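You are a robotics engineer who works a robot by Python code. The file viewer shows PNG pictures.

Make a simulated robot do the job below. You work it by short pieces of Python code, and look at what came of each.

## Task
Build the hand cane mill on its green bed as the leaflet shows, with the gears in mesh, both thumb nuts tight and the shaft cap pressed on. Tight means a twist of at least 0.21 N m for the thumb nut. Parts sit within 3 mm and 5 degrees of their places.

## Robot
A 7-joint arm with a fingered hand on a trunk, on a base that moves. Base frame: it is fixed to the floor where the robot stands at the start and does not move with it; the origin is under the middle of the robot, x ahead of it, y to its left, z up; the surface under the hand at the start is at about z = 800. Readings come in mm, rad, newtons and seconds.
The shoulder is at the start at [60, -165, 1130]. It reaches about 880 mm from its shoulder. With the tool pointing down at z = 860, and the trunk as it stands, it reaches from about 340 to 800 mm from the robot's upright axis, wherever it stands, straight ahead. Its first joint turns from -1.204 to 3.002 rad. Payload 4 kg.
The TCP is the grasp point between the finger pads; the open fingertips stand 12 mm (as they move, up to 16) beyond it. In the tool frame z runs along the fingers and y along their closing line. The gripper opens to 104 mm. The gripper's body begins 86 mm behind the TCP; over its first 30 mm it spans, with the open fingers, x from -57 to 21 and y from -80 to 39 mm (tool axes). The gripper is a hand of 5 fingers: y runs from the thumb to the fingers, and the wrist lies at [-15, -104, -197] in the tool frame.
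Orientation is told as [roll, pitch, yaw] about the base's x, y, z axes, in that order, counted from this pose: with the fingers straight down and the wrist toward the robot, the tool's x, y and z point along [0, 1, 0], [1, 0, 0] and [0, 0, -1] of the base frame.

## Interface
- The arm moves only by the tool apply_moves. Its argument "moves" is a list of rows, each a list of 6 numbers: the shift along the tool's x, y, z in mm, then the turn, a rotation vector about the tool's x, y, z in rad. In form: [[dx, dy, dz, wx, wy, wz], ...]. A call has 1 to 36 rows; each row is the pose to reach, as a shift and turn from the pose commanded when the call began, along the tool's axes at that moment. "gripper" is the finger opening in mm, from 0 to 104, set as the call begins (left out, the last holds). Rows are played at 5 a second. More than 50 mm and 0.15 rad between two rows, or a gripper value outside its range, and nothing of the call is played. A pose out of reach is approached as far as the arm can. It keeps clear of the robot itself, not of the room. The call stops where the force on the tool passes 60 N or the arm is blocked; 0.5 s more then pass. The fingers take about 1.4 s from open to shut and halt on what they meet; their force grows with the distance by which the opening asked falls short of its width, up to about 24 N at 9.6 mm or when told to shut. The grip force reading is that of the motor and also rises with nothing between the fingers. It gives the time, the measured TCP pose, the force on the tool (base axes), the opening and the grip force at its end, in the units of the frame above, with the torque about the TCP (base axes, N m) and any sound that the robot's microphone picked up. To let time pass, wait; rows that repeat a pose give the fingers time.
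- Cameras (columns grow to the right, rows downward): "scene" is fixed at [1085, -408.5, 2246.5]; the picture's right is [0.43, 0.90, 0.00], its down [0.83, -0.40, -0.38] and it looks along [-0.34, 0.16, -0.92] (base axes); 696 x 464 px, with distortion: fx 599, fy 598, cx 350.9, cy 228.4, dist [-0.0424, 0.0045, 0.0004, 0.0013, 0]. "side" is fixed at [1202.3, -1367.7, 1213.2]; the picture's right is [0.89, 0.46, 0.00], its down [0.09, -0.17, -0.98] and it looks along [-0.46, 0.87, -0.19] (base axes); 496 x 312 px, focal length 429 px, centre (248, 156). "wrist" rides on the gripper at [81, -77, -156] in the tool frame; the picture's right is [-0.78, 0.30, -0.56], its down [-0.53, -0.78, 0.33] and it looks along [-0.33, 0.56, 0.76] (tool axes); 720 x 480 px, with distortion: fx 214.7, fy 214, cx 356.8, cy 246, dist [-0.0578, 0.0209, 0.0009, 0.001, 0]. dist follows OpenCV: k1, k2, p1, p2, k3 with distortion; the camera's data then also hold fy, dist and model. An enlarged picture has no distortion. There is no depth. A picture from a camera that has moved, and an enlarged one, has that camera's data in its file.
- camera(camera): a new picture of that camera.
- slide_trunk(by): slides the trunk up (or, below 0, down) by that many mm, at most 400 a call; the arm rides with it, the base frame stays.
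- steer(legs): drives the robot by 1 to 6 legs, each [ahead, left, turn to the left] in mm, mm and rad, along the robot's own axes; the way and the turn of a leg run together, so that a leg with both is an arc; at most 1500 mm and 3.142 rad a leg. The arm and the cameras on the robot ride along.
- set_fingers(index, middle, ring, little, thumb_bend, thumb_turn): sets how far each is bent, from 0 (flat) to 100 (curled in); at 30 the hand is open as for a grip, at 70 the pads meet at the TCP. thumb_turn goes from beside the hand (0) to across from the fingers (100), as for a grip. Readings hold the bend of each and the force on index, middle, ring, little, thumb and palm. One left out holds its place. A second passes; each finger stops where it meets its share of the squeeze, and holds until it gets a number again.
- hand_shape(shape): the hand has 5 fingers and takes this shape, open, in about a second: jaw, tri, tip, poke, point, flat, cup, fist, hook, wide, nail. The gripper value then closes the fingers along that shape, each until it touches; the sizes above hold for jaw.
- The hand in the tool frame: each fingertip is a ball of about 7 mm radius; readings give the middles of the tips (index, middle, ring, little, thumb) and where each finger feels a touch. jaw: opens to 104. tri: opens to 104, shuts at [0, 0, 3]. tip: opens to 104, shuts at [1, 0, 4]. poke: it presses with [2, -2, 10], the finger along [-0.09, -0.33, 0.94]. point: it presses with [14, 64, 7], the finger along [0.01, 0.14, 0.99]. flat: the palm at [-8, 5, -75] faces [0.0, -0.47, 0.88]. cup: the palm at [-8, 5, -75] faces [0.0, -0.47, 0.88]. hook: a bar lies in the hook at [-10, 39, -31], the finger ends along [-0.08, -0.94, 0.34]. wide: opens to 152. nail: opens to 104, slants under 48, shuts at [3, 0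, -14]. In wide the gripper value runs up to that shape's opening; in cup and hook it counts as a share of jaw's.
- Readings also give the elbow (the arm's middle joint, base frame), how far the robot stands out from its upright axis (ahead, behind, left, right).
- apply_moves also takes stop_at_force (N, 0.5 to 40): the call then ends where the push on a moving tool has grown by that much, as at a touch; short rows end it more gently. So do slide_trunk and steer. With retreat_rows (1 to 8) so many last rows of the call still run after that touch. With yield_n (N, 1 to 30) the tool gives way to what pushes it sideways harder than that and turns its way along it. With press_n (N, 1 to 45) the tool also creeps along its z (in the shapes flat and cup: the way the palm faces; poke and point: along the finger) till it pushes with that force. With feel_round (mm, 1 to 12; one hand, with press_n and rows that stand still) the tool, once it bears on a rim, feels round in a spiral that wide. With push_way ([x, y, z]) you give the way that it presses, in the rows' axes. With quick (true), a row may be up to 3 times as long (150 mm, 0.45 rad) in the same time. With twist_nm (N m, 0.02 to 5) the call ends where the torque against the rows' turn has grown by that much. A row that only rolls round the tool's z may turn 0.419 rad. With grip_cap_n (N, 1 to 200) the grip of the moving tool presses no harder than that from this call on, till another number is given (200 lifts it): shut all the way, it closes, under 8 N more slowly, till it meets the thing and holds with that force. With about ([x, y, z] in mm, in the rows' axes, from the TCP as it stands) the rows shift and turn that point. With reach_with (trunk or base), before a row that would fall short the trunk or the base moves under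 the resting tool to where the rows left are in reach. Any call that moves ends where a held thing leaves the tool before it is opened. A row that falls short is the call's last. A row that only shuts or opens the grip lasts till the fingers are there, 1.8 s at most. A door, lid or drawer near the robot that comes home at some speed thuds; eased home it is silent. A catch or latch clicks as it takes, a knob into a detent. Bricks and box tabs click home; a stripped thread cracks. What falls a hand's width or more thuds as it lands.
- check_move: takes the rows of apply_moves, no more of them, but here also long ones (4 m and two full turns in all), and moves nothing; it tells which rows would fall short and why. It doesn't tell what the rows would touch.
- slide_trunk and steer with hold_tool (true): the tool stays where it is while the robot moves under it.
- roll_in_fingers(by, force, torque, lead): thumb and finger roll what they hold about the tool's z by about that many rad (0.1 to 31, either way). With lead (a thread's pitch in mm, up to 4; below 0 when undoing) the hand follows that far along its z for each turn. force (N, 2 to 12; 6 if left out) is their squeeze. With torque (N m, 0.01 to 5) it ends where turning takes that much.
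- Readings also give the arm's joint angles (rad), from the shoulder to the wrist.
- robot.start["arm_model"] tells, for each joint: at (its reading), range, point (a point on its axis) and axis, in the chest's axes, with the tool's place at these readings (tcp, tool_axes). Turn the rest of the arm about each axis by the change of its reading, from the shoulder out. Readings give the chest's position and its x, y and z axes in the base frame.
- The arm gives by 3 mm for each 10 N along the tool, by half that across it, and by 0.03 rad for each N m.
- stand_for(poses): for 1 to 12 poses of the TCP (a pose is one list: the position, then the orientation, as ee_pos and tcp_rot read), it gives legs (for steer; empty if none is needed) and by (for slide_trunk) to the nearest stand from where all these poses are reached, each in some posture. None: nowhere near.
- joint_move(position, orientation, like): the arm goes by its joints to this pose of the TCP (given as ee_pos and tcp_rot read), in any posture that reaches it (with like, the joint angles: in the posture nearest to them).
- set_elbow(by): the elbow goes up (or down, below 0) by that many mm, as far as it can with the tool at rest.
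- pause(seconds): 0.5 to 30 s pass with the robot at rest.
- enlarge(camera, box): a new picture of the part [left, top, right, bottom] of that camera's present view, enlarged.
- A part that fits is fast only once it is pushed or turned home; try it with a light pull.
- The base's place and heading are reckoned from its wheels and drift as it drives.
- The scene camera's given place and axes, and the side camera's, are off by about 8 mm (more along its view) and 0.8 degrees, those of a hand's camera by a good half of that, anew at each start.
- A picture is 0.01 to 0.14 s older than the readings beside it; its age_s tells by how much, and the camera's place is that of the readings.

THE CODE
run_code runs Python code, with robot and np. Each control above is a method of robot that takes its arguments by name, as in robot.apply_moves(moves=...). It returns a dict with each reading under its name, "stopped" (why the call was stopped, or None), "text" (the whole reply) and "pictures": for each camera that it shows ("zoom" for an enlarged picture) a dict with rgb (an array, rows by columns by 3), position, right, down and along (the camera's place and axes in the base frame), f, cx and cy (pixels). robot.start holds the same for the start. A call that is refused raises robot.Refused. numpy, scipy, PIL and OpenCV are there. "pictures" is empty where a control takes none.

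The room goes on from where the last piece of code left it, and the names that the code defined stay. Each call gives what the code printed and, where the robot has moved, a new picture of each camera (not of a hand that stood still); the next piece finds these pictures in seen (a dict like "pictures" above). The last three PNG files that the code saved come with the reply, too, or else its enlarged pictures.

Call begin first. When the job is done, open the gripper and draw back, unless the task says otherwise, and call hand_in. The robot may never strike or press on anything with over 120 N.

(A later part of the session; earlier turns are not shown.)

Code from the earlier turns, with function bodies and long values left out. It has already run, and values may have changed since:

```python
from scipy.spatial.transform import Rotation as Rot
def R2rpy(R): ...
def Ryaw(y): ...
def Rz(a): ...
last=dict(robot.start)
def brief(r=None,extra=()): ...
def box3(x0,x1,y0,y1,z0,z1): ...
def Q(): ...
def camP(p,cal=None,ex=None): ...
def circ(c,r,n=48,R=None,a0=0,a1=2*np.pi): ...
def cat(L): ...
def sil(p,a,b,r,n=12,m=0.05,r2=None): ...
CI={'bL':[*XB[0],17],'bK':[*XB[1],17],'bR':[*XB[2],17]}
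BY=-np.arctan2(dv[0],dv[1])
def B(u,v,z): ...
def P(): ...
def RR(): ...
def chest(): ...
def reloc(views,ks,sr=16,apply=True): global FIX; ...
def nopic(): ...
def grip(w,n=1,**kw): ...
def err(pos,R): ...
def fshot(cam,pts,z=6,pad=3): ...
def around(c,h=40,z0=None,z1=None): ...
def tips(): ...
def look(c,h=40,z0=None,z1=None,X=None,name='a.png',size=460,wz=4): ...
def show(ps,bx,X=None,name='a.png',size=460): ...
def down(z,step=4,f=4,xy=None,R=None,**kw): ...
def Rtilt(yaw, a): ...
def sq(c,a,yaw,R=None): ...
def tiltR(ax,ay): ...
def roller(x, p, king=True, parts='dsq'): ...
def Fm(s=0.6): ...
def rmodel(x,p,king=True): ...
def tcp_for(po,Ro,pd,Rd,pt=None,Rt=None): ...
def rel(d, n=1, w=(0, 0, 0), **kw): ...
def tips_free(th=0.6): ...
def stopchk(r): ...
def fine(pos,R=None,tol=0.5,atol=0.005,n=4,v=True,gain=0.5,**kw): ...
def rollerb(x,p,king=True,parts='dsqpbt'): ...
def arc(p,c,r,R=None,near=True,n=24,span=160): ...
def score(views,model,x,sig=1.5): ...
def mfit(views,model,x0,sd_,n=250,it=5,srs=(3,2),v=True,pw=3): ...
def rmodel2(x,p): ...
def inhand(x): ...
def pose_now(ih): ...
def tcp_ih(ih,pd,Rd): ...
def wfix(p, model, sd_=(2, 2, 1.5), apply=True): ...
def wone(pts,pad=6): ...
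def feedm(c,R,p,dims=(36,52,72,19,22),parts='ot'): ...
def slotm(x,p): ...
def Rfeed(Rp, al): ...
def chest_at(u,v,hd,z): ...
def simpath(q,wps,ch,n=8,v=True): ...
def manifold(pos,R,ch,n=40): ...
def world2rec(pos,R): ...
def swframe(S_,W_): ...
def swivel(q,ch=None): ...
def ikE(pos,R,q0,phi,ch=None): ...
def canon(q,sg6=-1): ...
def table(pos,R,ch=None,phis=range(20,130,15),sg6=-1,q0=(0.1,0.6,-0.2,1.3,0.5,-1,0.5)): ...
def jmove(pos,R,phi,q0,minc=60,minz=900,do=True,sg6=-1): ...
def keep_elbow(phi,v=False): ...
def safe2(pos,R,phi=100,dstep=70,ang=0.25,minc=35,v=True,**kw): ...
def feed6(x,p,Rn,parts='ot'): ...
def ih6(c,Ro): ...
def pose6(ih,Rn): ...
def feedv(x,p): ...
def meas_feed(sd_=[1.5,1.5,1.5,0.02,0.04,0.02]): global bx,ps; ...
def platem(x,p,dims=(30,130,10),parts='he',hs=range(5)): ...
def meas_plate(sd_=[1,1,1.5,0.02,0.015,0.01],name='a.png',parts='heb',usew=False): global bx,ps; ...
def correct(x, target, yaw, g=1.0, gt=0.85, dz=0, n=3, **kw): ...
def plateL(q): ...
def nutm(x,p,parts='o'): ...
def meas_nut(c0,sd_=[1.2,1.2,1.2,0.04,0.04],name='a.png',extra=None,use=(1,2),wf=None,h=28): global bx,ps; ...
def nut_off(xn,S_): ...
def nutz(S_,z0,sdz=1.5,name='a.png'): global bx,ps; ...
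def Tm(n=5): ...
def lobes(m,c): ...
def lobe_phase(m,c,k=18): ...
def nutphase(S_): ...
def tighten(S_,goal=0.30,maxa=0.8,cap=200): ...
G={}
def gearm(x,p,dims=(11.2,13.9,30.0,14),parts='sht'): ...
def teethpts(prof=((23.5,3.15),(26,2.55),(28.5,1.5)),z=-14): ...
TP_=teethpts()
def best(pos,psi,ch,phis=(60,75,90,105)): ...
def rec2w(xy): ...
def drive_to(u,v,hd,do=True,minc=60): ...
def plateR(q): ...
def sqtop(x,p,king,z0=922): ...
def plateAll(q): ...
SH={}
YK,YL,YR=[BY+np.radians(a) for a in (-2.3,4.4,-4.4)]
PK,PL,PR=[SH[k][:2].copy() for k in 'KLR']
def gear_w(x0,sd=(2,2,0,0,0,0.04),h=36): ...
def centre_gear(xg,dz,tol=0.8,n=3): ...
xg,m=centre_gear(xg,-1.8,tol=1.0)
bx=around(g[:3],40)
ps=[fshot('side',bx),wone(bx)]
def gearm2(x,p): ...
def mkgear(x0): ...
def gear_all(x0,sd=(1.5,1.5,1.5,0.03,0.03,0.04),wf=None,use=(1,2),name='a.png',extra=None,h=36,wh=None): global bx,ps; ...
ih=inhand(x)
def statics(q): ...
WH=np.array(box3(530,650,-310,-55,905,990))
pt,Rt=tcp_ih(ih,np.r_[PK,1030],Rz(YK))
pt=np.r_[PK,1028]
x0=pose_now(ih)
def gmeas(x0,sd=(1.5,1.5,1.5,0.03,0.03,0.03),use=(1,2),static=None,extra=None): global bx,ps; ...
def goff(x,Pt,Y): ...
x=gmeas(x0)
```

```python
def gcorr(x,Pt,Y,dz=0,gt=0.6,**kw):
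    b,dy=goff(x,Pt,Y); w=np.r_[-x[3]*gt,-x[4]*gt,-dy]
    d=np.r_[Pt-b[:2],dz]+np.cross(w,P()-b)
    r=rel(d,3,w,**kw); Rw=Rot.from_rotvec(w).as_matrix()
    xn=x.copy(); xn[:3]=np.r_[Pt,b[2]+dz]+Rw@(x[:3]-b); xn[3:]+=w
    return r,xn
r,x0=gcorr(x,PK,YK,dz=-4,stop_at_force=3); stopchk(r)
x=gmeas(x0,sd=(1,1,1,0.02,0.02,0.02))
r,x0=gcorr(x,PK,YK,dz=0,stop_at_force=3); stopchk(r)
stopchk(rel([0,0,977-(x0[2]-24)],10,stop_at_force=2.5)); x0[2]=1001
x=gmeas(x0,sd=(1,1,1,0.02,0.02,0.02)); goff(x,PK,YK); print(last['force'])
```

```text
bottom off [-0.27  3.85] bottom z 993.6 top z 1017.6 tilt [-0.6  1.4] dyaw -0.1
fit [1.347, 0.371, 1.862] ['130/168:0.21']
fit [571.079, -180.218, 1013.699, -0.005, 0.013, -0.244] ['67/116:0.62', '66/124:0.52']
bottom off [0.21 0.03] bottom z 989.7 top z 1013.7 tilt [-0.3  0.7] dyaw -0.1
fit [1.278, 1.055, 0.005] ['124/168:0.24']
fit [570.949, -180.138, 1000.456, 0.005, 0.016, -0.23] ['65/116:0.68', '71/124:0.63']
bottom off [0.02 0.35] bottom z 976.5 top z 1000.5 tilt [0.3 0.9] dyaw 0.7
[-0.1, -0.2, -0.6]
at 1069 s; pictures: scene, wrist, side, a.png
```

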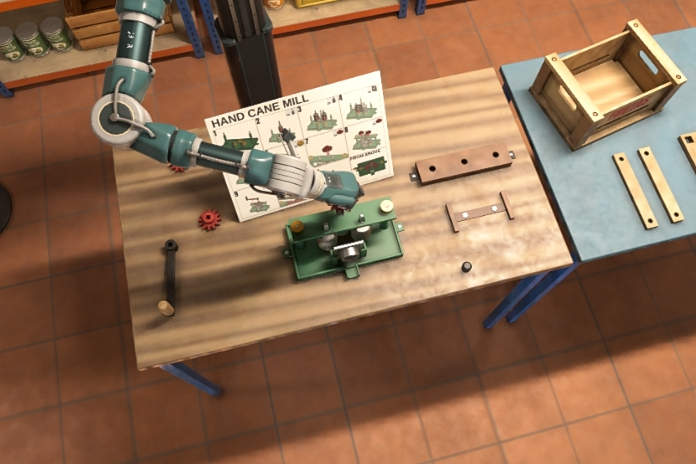

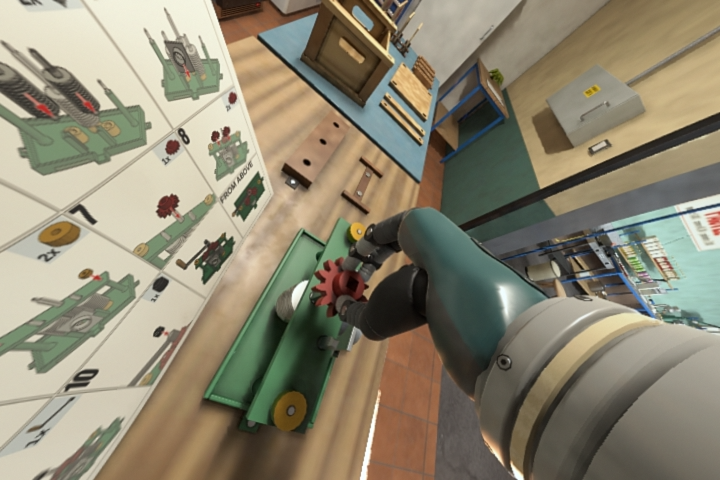

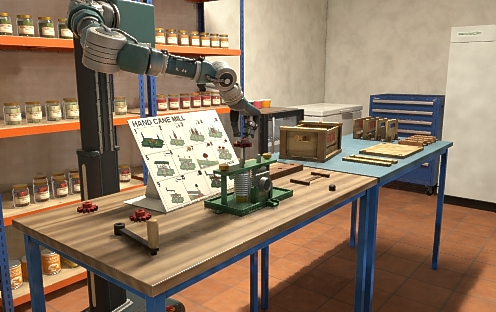

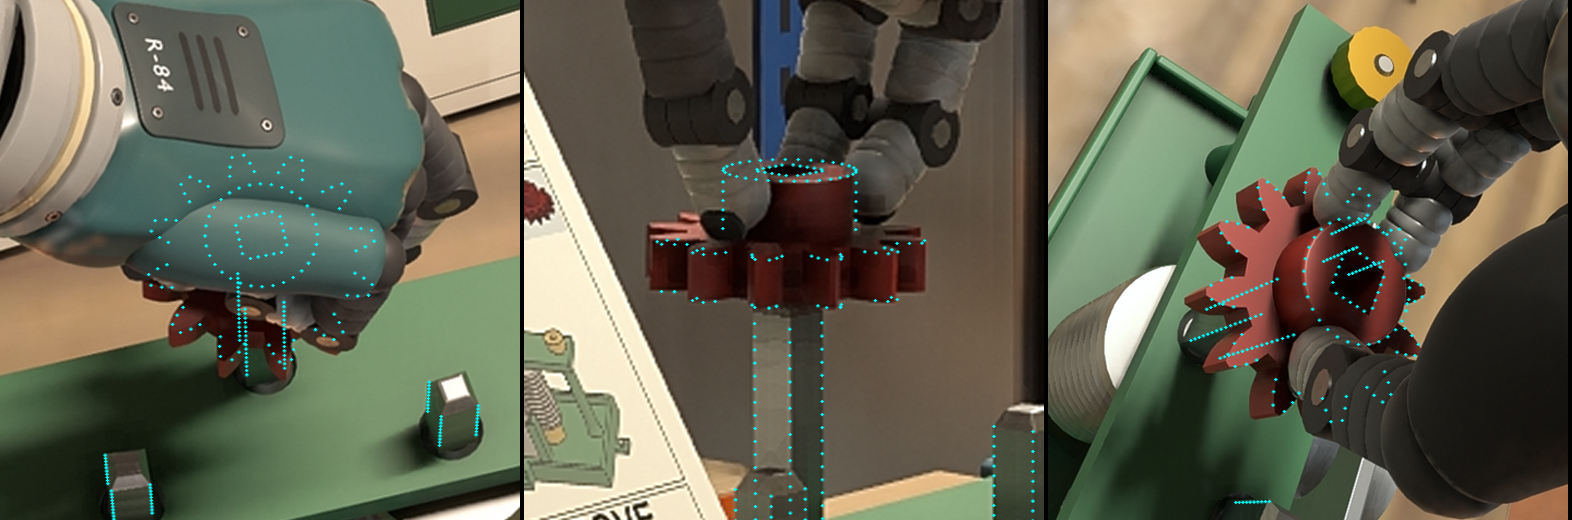

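```python
z0=P()[2]
r=rel([0,0,-26],16,stop_at_force=4); brief(extra=('finger forces',)); print('went',z0-P()[2],Fm())
x0=x.copy(); x0[2]-=z0-P()[2]
x=gmeas(x0,sd=(1,1,1,0.02,0.02,0.02)); goff(x,PK,YK)
```

```text
t 1072.1 pos [568.4, -184.9, 974.2] rot [-0.005, -0.014, 1.361] F [0.0, 1.5, -1.4] T [0.02, 0.01, 0.04] w 23.5 gf 14.0 stop None finger forces [7.2, 5.1, 0.0, 0.0, 10.0, 0.1]
went 25.5 [ 1.27  0.65 -1.53]
fit [0.34, 1.051, 1.984] ['109/168:0.35']
fit [570.137, -180.467, 974.718, 0.013, -0.004, -0.243] ['61/116:0.83', '73/124:0.52']
bottom off [-0.32  0.21] bottom z 950.7 top z 974.7 tilt [ 0.8 -0.2] dyaw -0.0
at 1073 s; pictures: scene, wrist, side, a.png
```

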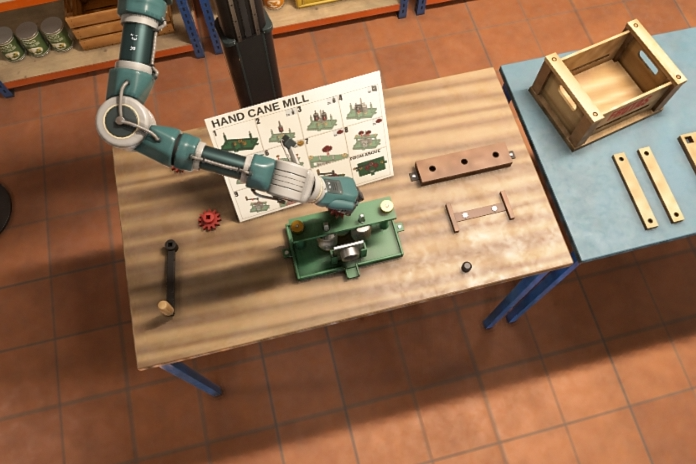

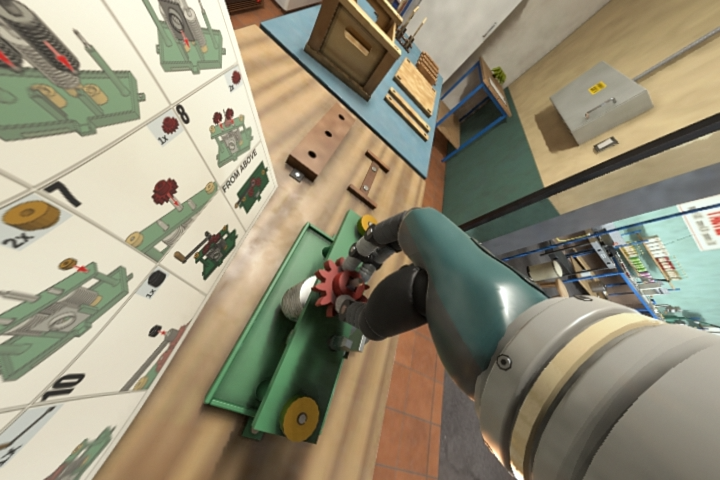

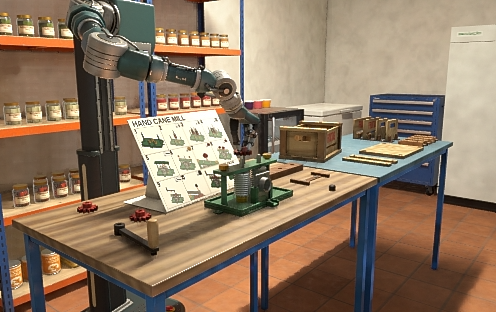

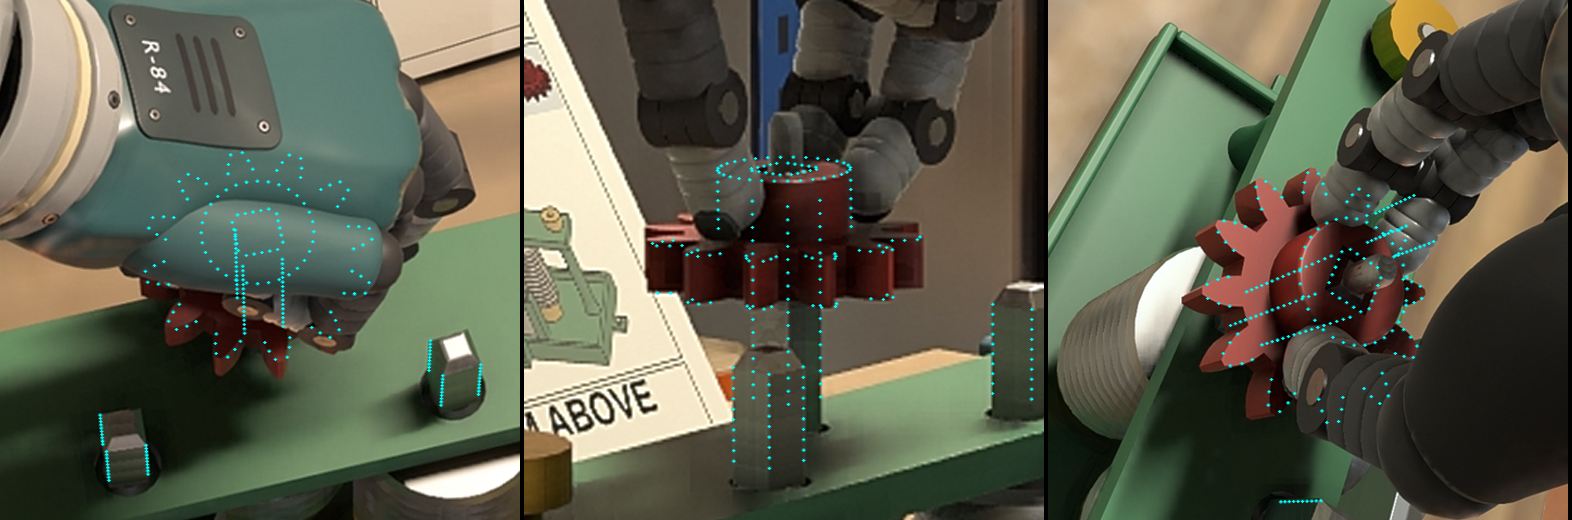

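```python
z0=P()[2]
r=rel([0.4,0.3,-34],26,stop_at_force=4); brief(extra=('finger forces',)); print('went',z0-P()[2],Fm())
x0=x.copy(); x0[2]=max(943.4,x[2]-(z0-P()[2]))
x=gmeas(x0,sd=(1,1,1,0.02,0.02,0.02)); goff(x,PK,YK)
```

```text
t 1078.7 pos [569.6, -185.6, 942.5] rot [-0.005, -0.014, 1.363] F [-0.2, 0.3, 0.3] T [-0.01, -0.01, -0.03] w 23.5 gf 14.0 stop stopped in row 26: the force on the tool changed by as much as was asked; the commanded pose now lies on the row's line, as far along as the tool got finger forces [7.3, 6.0, 0.0, 0.1, 10.7, 0.0]
went 31.700000000000045 [ 0.01  0.62 -0.36]
fit [1.448, -0.783, 0.564] ['105/168:0.31']
fit [571.168, -180.783, 943.357, 0.006, 0.004, -0.233] ['55/116:0.72', '54/124:0.63']
bottom off [ 0.51 -0.27] bottom z 919.4 top z 943.4 tilt [0.3 0.2] dyaw 0.6
at 1079 s; pictures: scene, wrist, side, a.png
```

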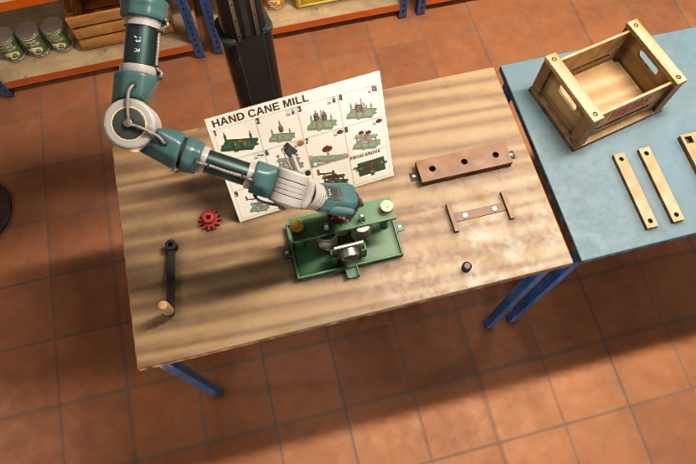

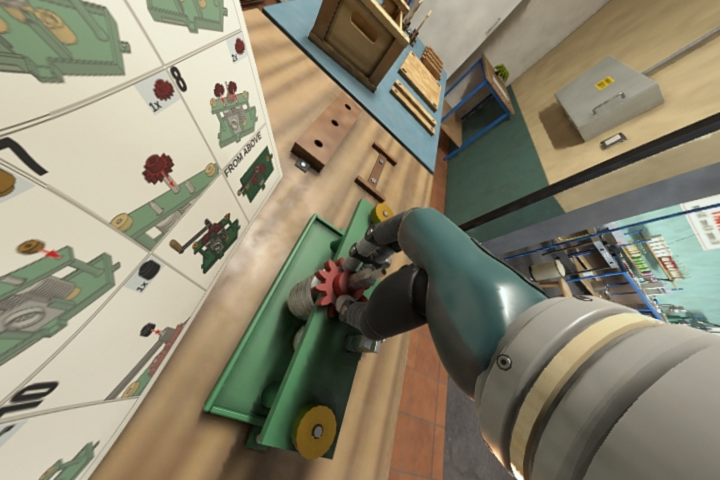

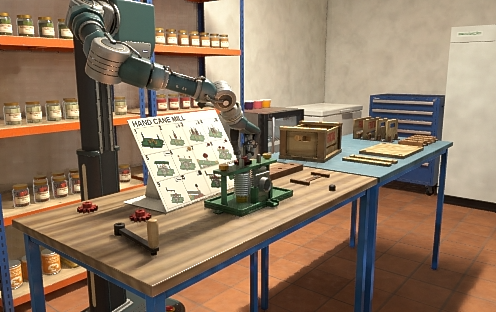

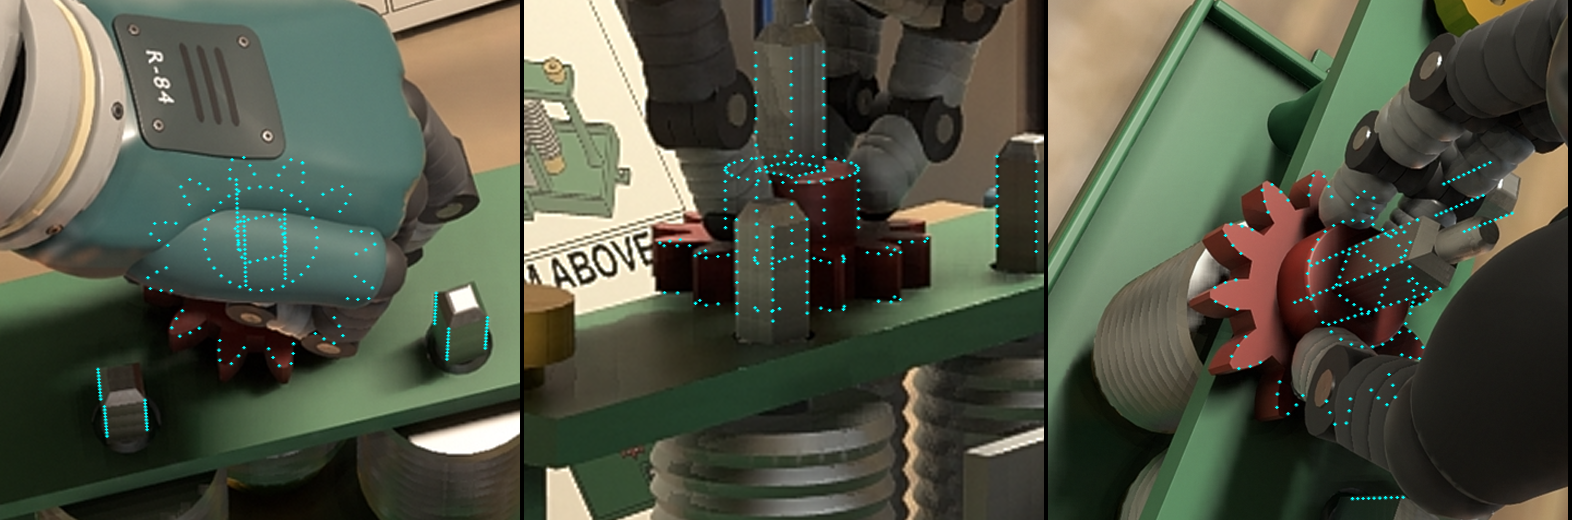

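```python
grip(27,1); grip(38,2); print(Fm(),last['finger forces'])
stopchk(rel([0,0,20],4,stop_at_force=3)); stopchk(rel([0,0,70],4,stop_at_force=4))
safe2(B(-20,-150,1030),Ryaw(BY+np.radians(75)),phi=88,v=False)
GK=gmeas(np.r_[PK,943.4,0,0,YK],sd=(0.7,0.7,0.5,0.01,0.01,0.03),use=(0,1,2)); goff(GK,PK,YK); print('yaw',np.degrees(GK[5]-BY))
```

```text
[-0.48  0.09  0.11] [0.0, 0.1, 0.0, 0.0, 0.0, 0.0]
fit [1.089, 1.598, 1.602] ['115/168:0.32']
fit [570.851, -180.902, 944.232, 0.009, -0.002, -0.234] ['99/124:0.32', '52/116:0.95', '72/124:0.53']
bottom off [ 0.34 -0.33] bottom z 920.2 top z 944.2 tilt [ 0.5 -0.1] dyaw 0.5
yaw -1.7942295701181301
at 1090 s; pictures: scene, wrist, side, a.png
```

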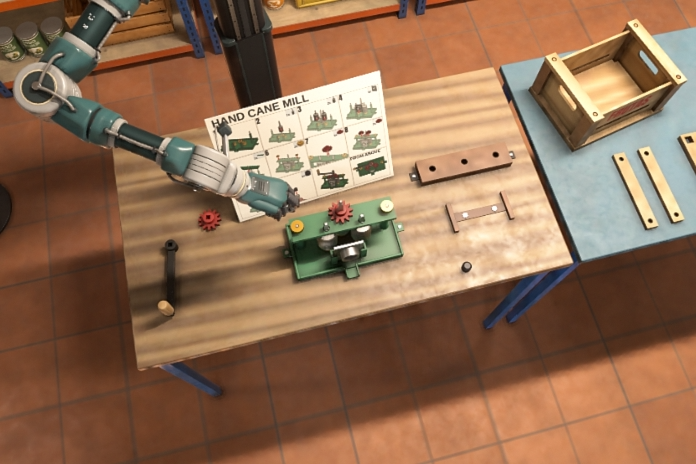

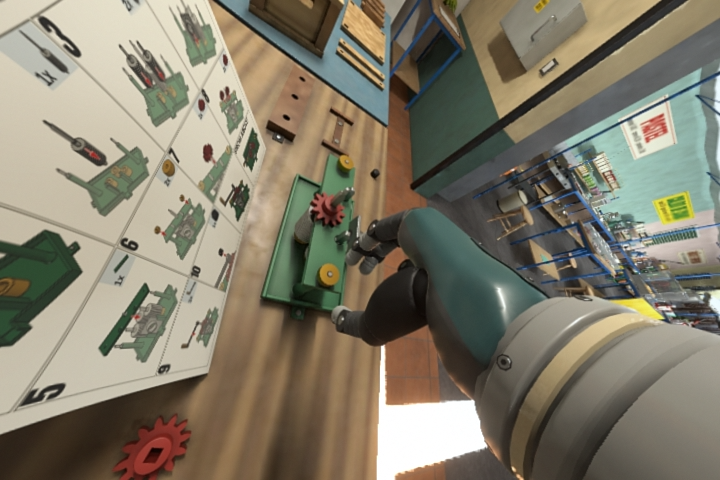

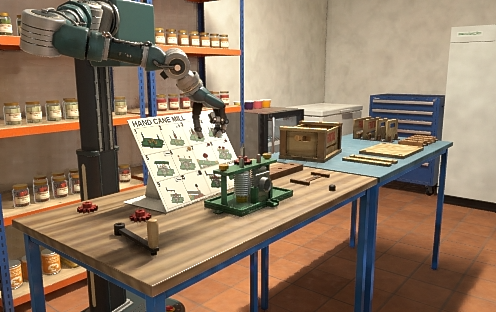

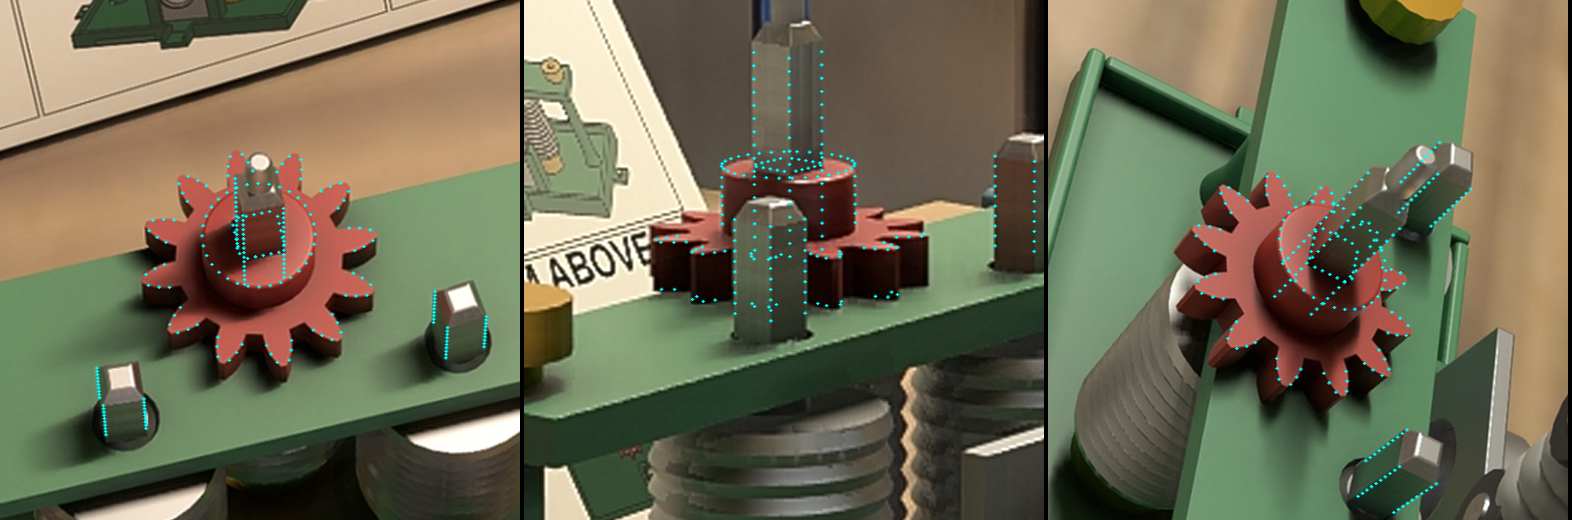

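```python
YLt=BY+np.radians(6.0); YRt=BY+np.radians(-3.6)
g=G['g3'].copy(); R57=Ryaw(BY+np.radians(55))
safe2(B(-70,-340,1000),R57,phi=88,v=False)
safe2(B(-100,-340,880),R57,phi=85,v=False,minc=30)
grip(40,1)
safe2(g[:3]+[0,0,25],R57,phi=85,minc=30)
xg,m=gear_w(g); print(xg-g,np.degrees(xg[5]-BY))
bx=around(B(-130,-280,880),80); ps=[fshot('scene',bx,5),fshot('side',bx),wone(bx)]
show(ps,bx,None,size=520)
```

```text
at [ 398.8 -472.2  849.1] [-0.    0.    0.76] q [-0.33  0.95 -0.22  1.76  1.28 -0.65 -0.75] F [-0.5, 0.1, 0.0] clear 48 margin 0.76 sw 83 chest z 1375.4
fit [398.17, -472.766, 823.956, 0.0, 0.0, -0.396] ['74/124:0.61']
[-0.52 -0.19  0.    0.    0.   -0.  ] -11.079296864303357
at 1104 s; pictures: scene, wrist, side, a.png
```

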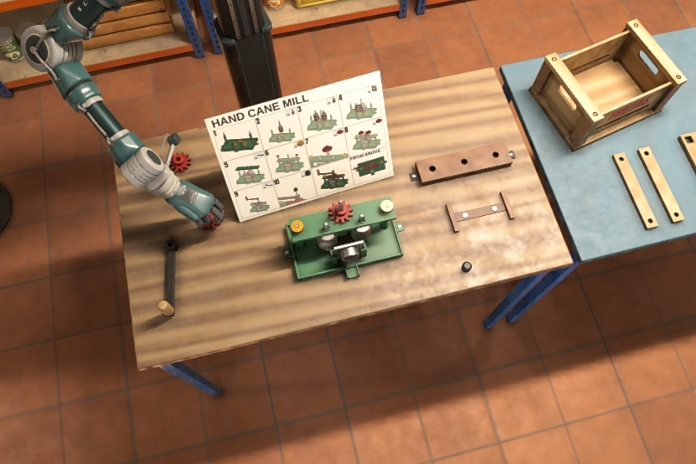

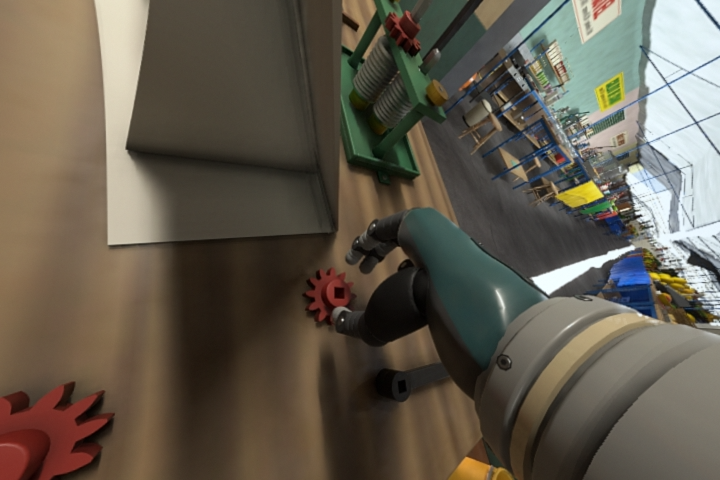

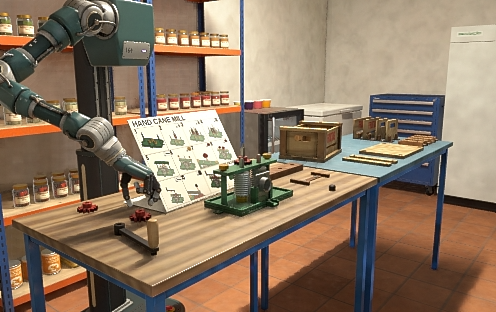

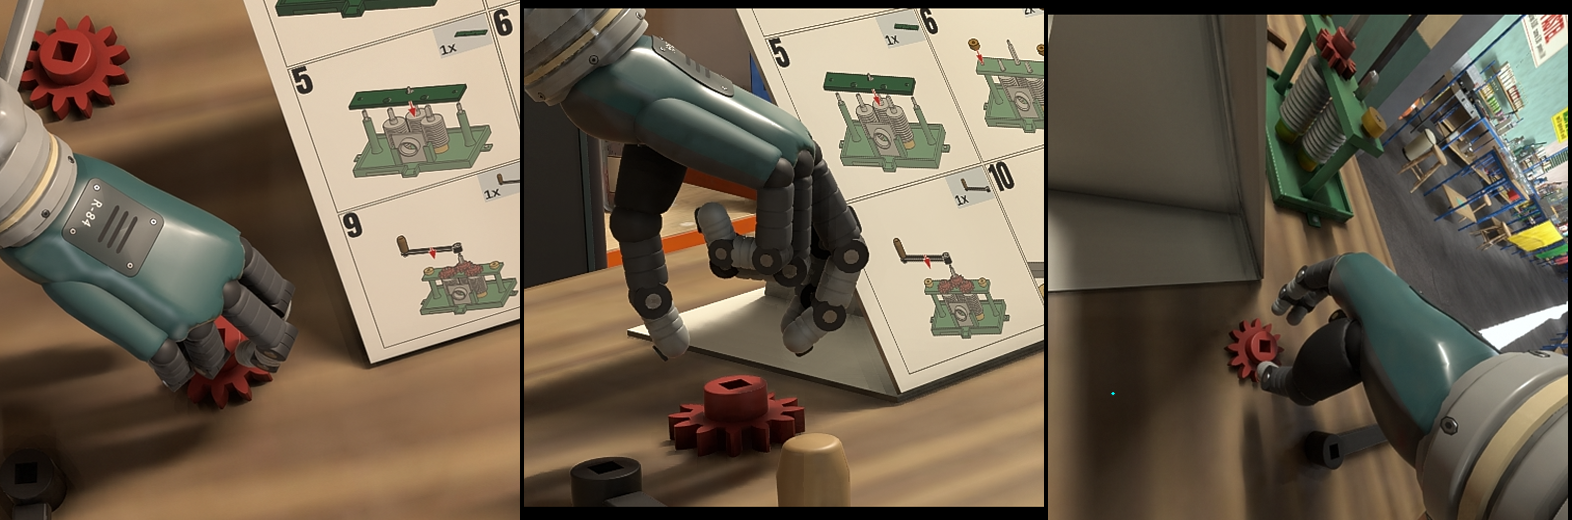

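```python
def pick_gear(xg,g):
    tg=lambda x: np.r_[x[:2],824-1.6]-RR()@np.array([0.3,1.5,0])
    stopchk(rel(tg(xg)+[0,0,10]-P(),3,stop_at_force=3))
    x2,m=gear_w(xg,(1.5,1.5,0,0,0,0.02)); xg=(xg+x2)/2
    stopchk(rel(tg(xg)-P(),5,stop_at_force=3))
    x2,m=gear_w(xg,(1.5,1.5,0,0,0,0.02)); it=RR().T@((x2[:3]+xg[:3])/2-P()); print('in tool',it)
    if np.hypot(it[0]-0.3,it[1]-1.5)>1.5: stopchk(rel(RR()@np.r_[it[0]-0.3,it[1]-1.5,0]*0.6,2,stop_at_force=3))
    grip(31,1); grip(8,3,grip_cap_n=14); brief(extra=('finger forces','fingertips','touch'))
    stopchk(rel([0,0,30],5)); print('weight',Fm(1.0))
    x=gear_all(np.r_[P()+RR()@np.array([0.5,2.5,-2]),0,0,xg[5]],sd=(1.5,1.5,1.5,0.04,0.04,0.04)); print(x,np.degrees(x[5]-BY)); ih=inhand(x); print(ih[0])
    return x,ih
x,ih=pick_gear(xg,g)
```

```text
fit [398.027, -473.207, 823.956, 0.0, 0.0, -0.397] ['80/124:0.62']
fit [398.327, -473.039, 823.956, 0.0, 0.0, -0.394] ['80/124:0.69']
in tool [ 1.31  1.83 -0.86]
t 1109.2 pos [397.6, -475.8, 824.1] rot [-0.001, -0.001, 0.756] F [-0.8, 0.8, 0.0] T [0.05, -0.01, 0.01] w 21.9 gf 11.9 stop None finger forces [4.9, 5.5, 0.0, 0.1, 9.3, 0.1] fingertips [[7.7, 17.3, 3.9], [-9.2, 16.6, 3.8], [-24.4, -5.0, -62.0], [-35.7, -6.5, -68.5], [0.0, -17.7, 0.6]] touch [[5.9, 12.7, 3.9], [-6.6, 12.9, 5.4], None, None, [0.2, -12.8, 1.6]]
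weight [-0.03 -0.03 -1.74]
fit [399.002, -470.619, 853.647, -0.014, -0.015, -0.393] ['73/117:0.47', '70/124:0.54']
[ 399.   -470.62  853.65   -0.01   -0.02   -0.39] -10.930121705470736
[ 2.1   2.43 -0.25]
at 1112 s; pictures: scene, wrist, side, a.png
```

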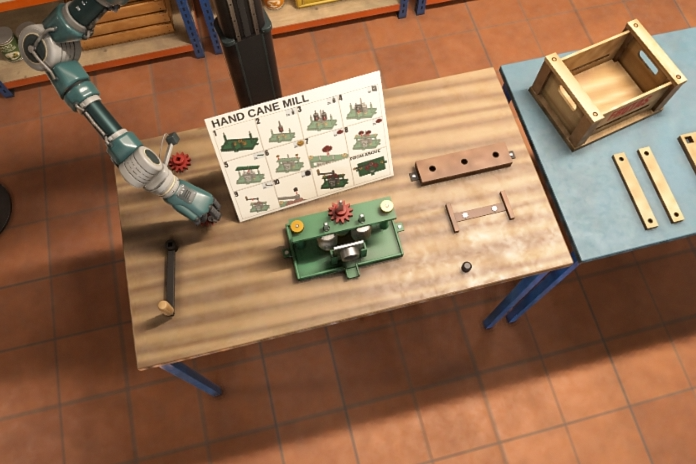

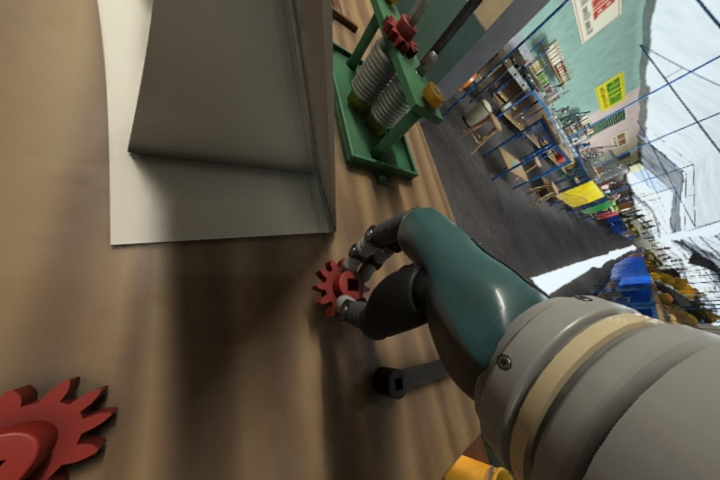

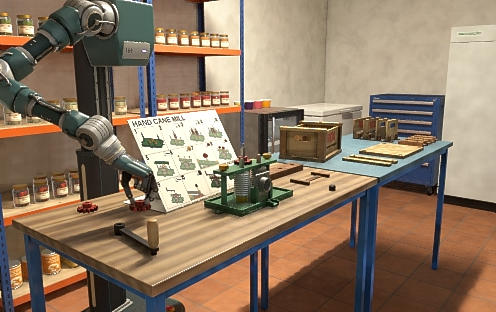

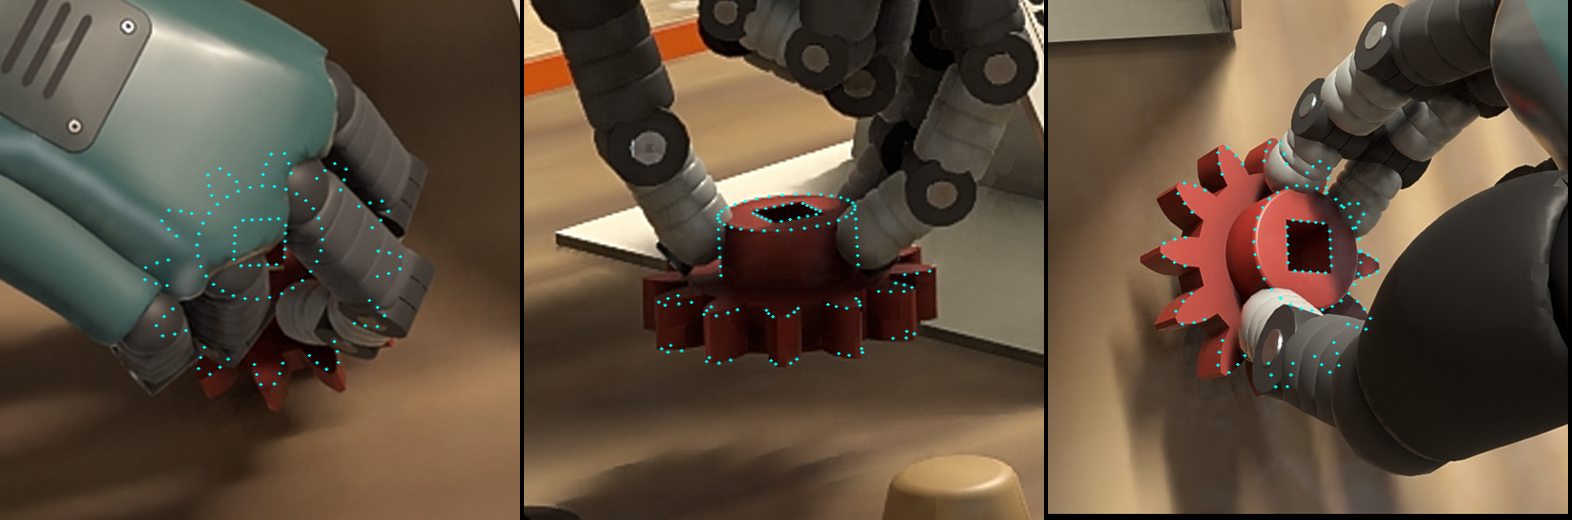

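```python
stopchk(rel([0,0,-24],4,stop_at_force=3))
r=rel([0,0,-8],8,stop_at_force=2.5); print(r['stopped'],P(),Fm())
grip(27,1); grip(38,2)
r=rel([0,0,-3.5],7,stop_at_force=1.5); print(r['stopped'],P(),Fm(),last['finger forces'])
if r['stopped']: rel([0,0,0.6],1)
grip(31,1); grip(8,4,grip_cap_n=14); brief(extra=('finger forces','fingertips','touch'))
stopchk(rel([0,0,30],5)); print('weight',Fm(1.0))
x=gear_all(np.r_[P()+RR()@np.array([1,2.5,-2]),0,0,xg[5]],sd=(1.5,1.5,1.5,0.04,0.04,0.04)); print(x,np.degrees(x[5]-BY)); ih=inhand(x); print(ih[0])
```

```text
stopped in row 8: the force on the tool changed by as much as was asked; the commanded pose now lies on the row's line, as far along as the tool got [ 398.58 -473.62  823.4 ] [-0.23 -0.29 -0.31]
stopped in row 7: the force on the tool changed by as much as was asked; the commanded pose now lies on the row's line, as far along as the tool got [ 398.68 -472.72  821.1 ] [0.26 0.58 0.66] [0.7, 0.0, 0.1, 0.0, 0.0, 0.0]
t 1124.0 pos [397.5, -474.9, 822.7] rot [0.002, -0.001, 0.756] F [-0.1, 0.7, -1.0] T [0.01, 0.02, -0.01] w 22.8 gf 13.8 stop None finger forces [6.4, 5.5, 0.1, 0.0, 11.5, 0.0] fingertips [[9.2, 18.9, 3.4], [-9.1, 17.8, 3.3], [-24.3, -7.1, -62.7], [-35.2, -7.3, -69.2], [-0.5, -17.4, 2.6]] touch [[7.3, 13.7, 3.8], [-5.9, 13.9, 3.2], None, None, [-0.4, -11.9, 3.0]]
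weight [ 0.18 -0.23 -1.78]
fit [399.173, -472.627, 855.487, -0.008, -0.021, -0.339] ['45/117:1.03', '72/124:0.48']
[ 399.17 -472.63  855.49   -0.01   -0.02   -0.34] -7.815623813347692
[ 0.41  2.03 -2.99]
at 1126 s; pictures: scene, wrist, side, a.png
```

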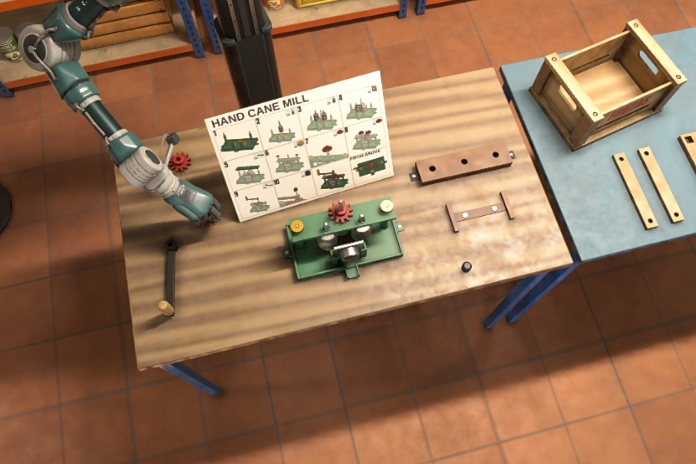

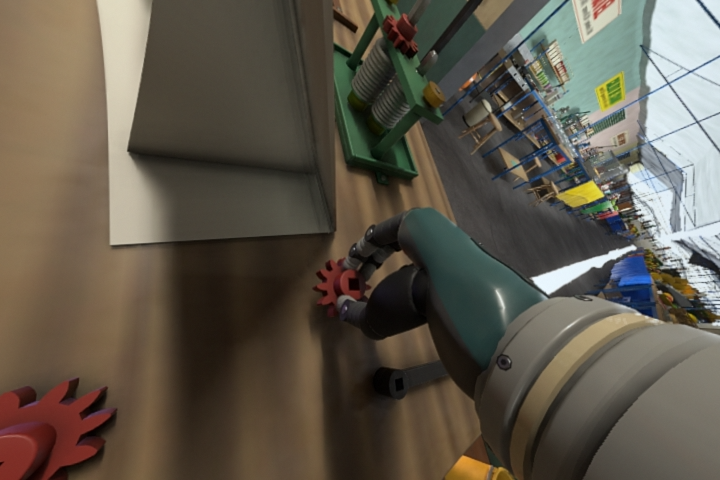

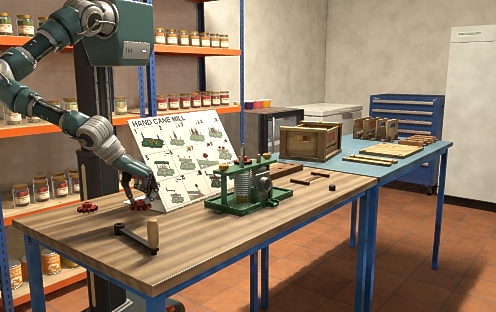

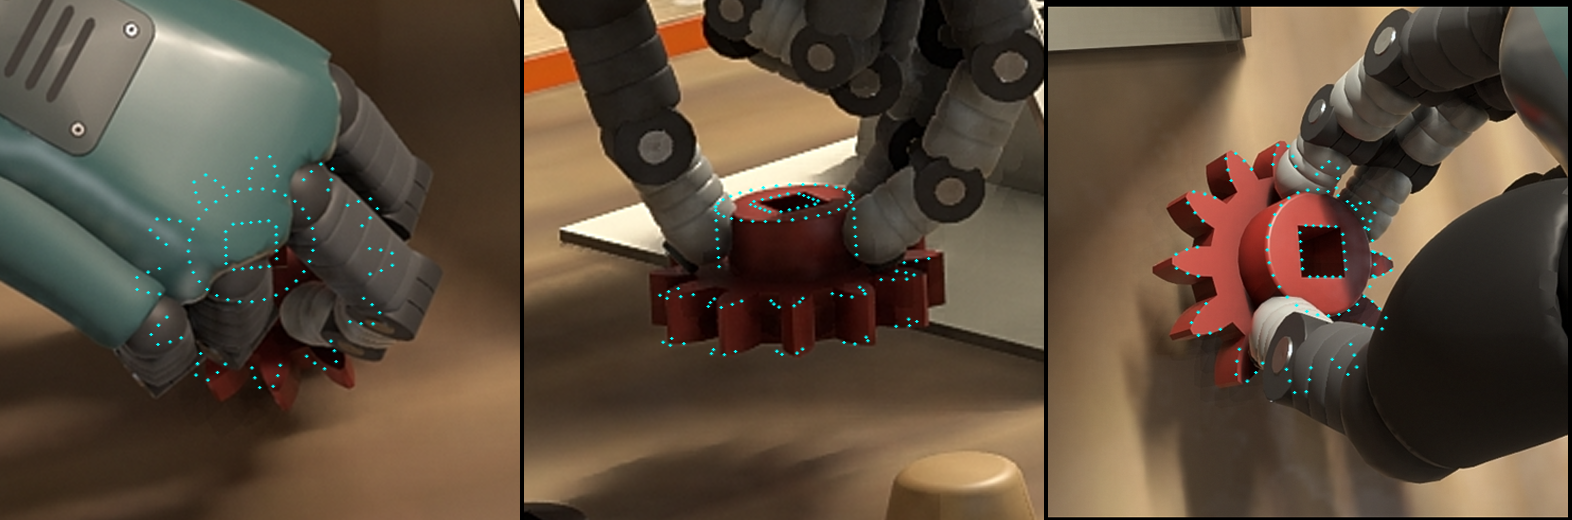

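```python
def statics2(q):
    L=[plateAll(q)[0][:60],plateAll(q)[1][:60]]
    X,T=gearm(GK0,q,parts='t')
    return cat([tuple(L),circ(CI['nL'][:3],14.85,24),circ(CI['nR'][:3],14.85,24),plateR(q),plateL(q)])
GK0=np.r_[PK,943.4,0,0,GK[5]]
safe2(B(-100,-340,900),RR(),phi=85,v=False,minc=30)
safe2(B(-40,-290,1005),RR(),phi=88,v=False)
Rt=Rz(YRt-x[5])@Ryaw(R2rpy(RR())[2])
safe2(np.r_[PR,1005]-Rt@np.array([0.5,2.5,0]),Rt,phi=90)
stopchk(rel([0,0,975-P()[2]],5,stop_at_force=3))
x0=np.r_[P()+RR()@np.array([0.5,2.5,-2.5])+[1,0.5,0],0,0,YRt]
x=gmeas(x0,static=statics2); goff(x,PR,YRt)
```

```text
at [ 591.4 -230.5 1004.8] [-0.    0.    0.83] q [ 1.11  0.74 -1.46  1.7   1.09 -0.79  0.18] F [0.2, 0.0, -2.9] clear 160 margin 0.82 sw 84 chest z 1376.3
fit [1.223, -0.582, 0.321] ['193/238:0.23']
fit [592.009, -228.221, 978.094, -0.009, -0.001, -0.241] ['78/119:0.69', '72/124:0.54']
bottom off [ 0.29 -0.4 ] bottom z 954.1 top z 978.1 tilt [-0.5 -0. ] dyaw 1.4
at 1142 s; pictures: scene, wrist, side, a.png
```

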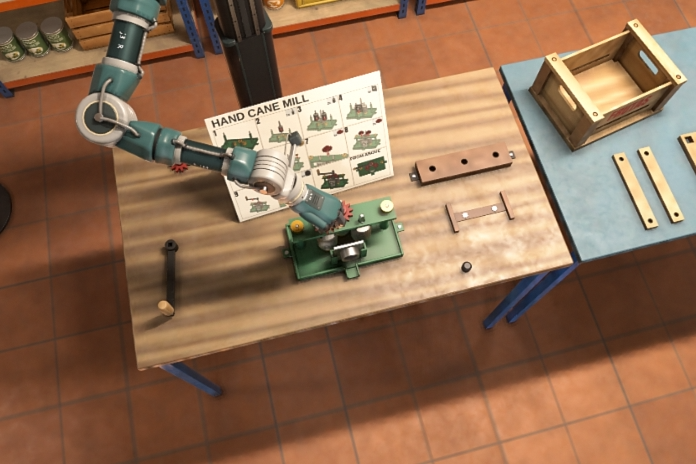

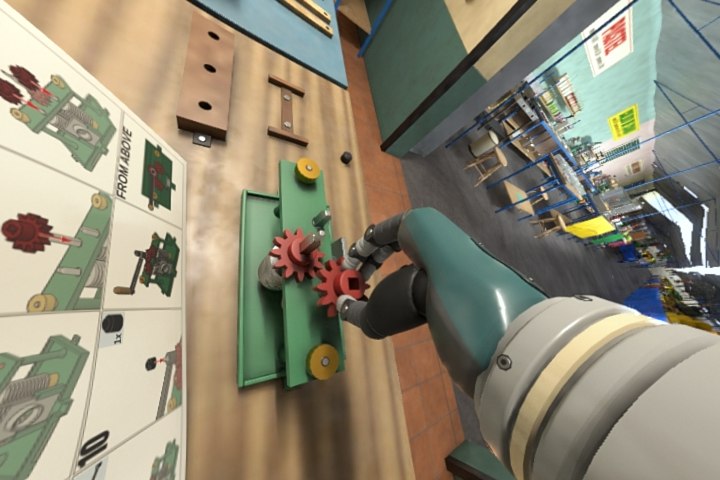

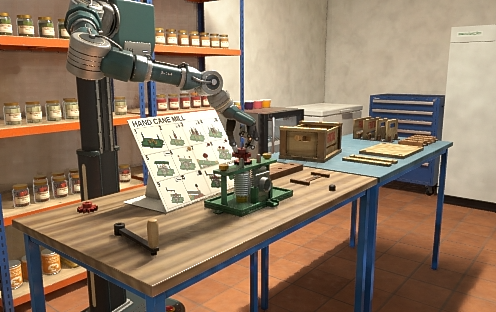

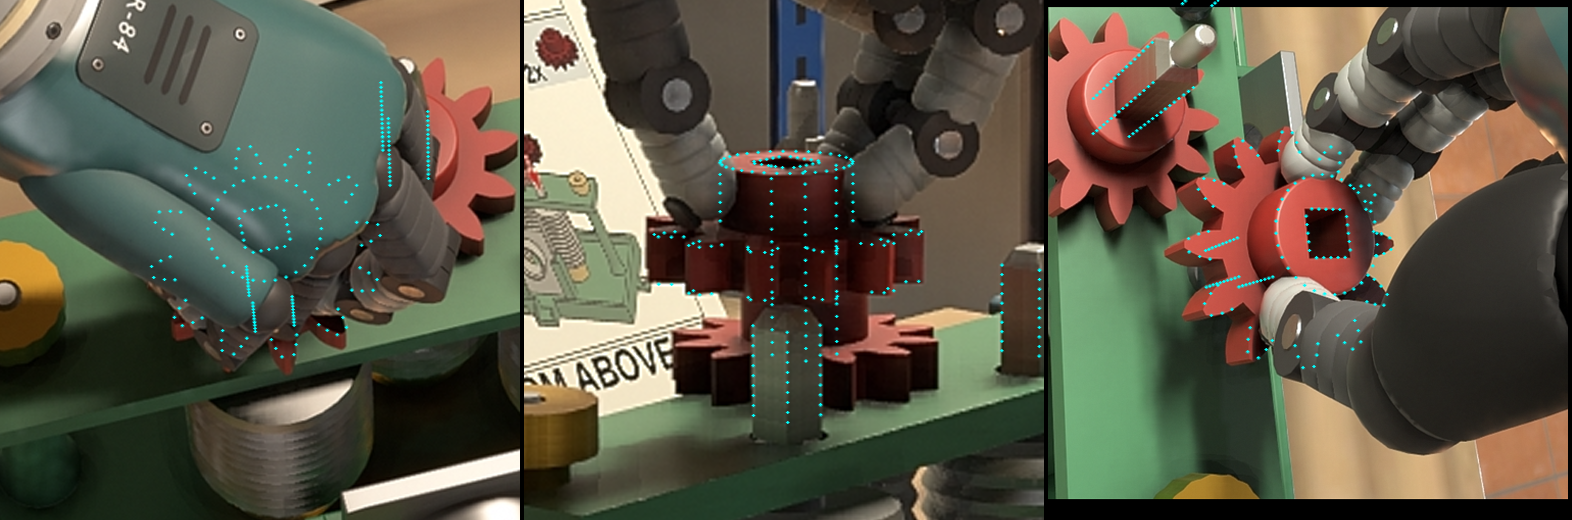

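```python
r,x0=gcorr(x,PR,YRt,dz=-4,stop_at_force=3); stopchk(r)
x=gmeas(x0,sd=(1,1,1,0.02,0.02,0.02),static=statics2); b,dy=goff(x,PR,YRt)
if np.linalg.norm(b[:2]-PR)>0.6: r,x=gcorr(x,PR,YRt,gt=0.3,stop_at_force=3)
z0=P()[2]; r=rel([0,0,932-(x[2]-24)],14,stop_at_force=4); brief(extra=('finger forces',)); print('went',z0-P()[2],Fm())
x0=x.copy(); x0[2]-=z0-P()[2]
x=gmeas(x0,sd=(1,1,1,0.02,0.02,0.02),static=statics2); goff(x,PR,YRt)
```

```text
bottom off [ 0.29 -0.4 ] bottom z 954.1 top z 978.1 tilt [-0.5 -0. ] dyaw 1.4
fit [1.178, 0.461, 2.34] ['194/238:0.18']
fit [592.046, -227.273, 974.257, -0.001, 0.011, -0.293] ['77/119:0.51', '73/124:0.51']
bottom off [0.03 0.75] bottom z 950.3 top z 974.3 tilt [-0.   0.7] dyaw -1.6
bottom off [0.03 0.75] bottom z 950.3 top z 974.3 tilt [-0.   0.7] dyaw -1.6
t 1147.6 pos [588.0, -231.8, 954.4] rot [0.0, 0.0, 0.828] F [0.0, 1.0, -1.1] T [0.0, -0.01, 0.0] w 21.5 gf 13.6 stop None finger forces [7.1, 6.2, 0.0, 0.1, 11.1, 0.0]
went 17.800000000000068 [ 0.45  1.17 -1.23]
fit [1.033, 0.513, 1.343] ['198/238:0.23']
fit [591.731, -228.402, 956.112, 0.008, 0.002, -0.257] ['88/119:0.46', '72/124:0.65']
bottom off [-0.05 -0.18] bottom z 932.1 top z 956.1 tilt [0.4 0.1] dyaw 0.5
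at 1148 s; pictures: scene, wrist, side, a.png
```

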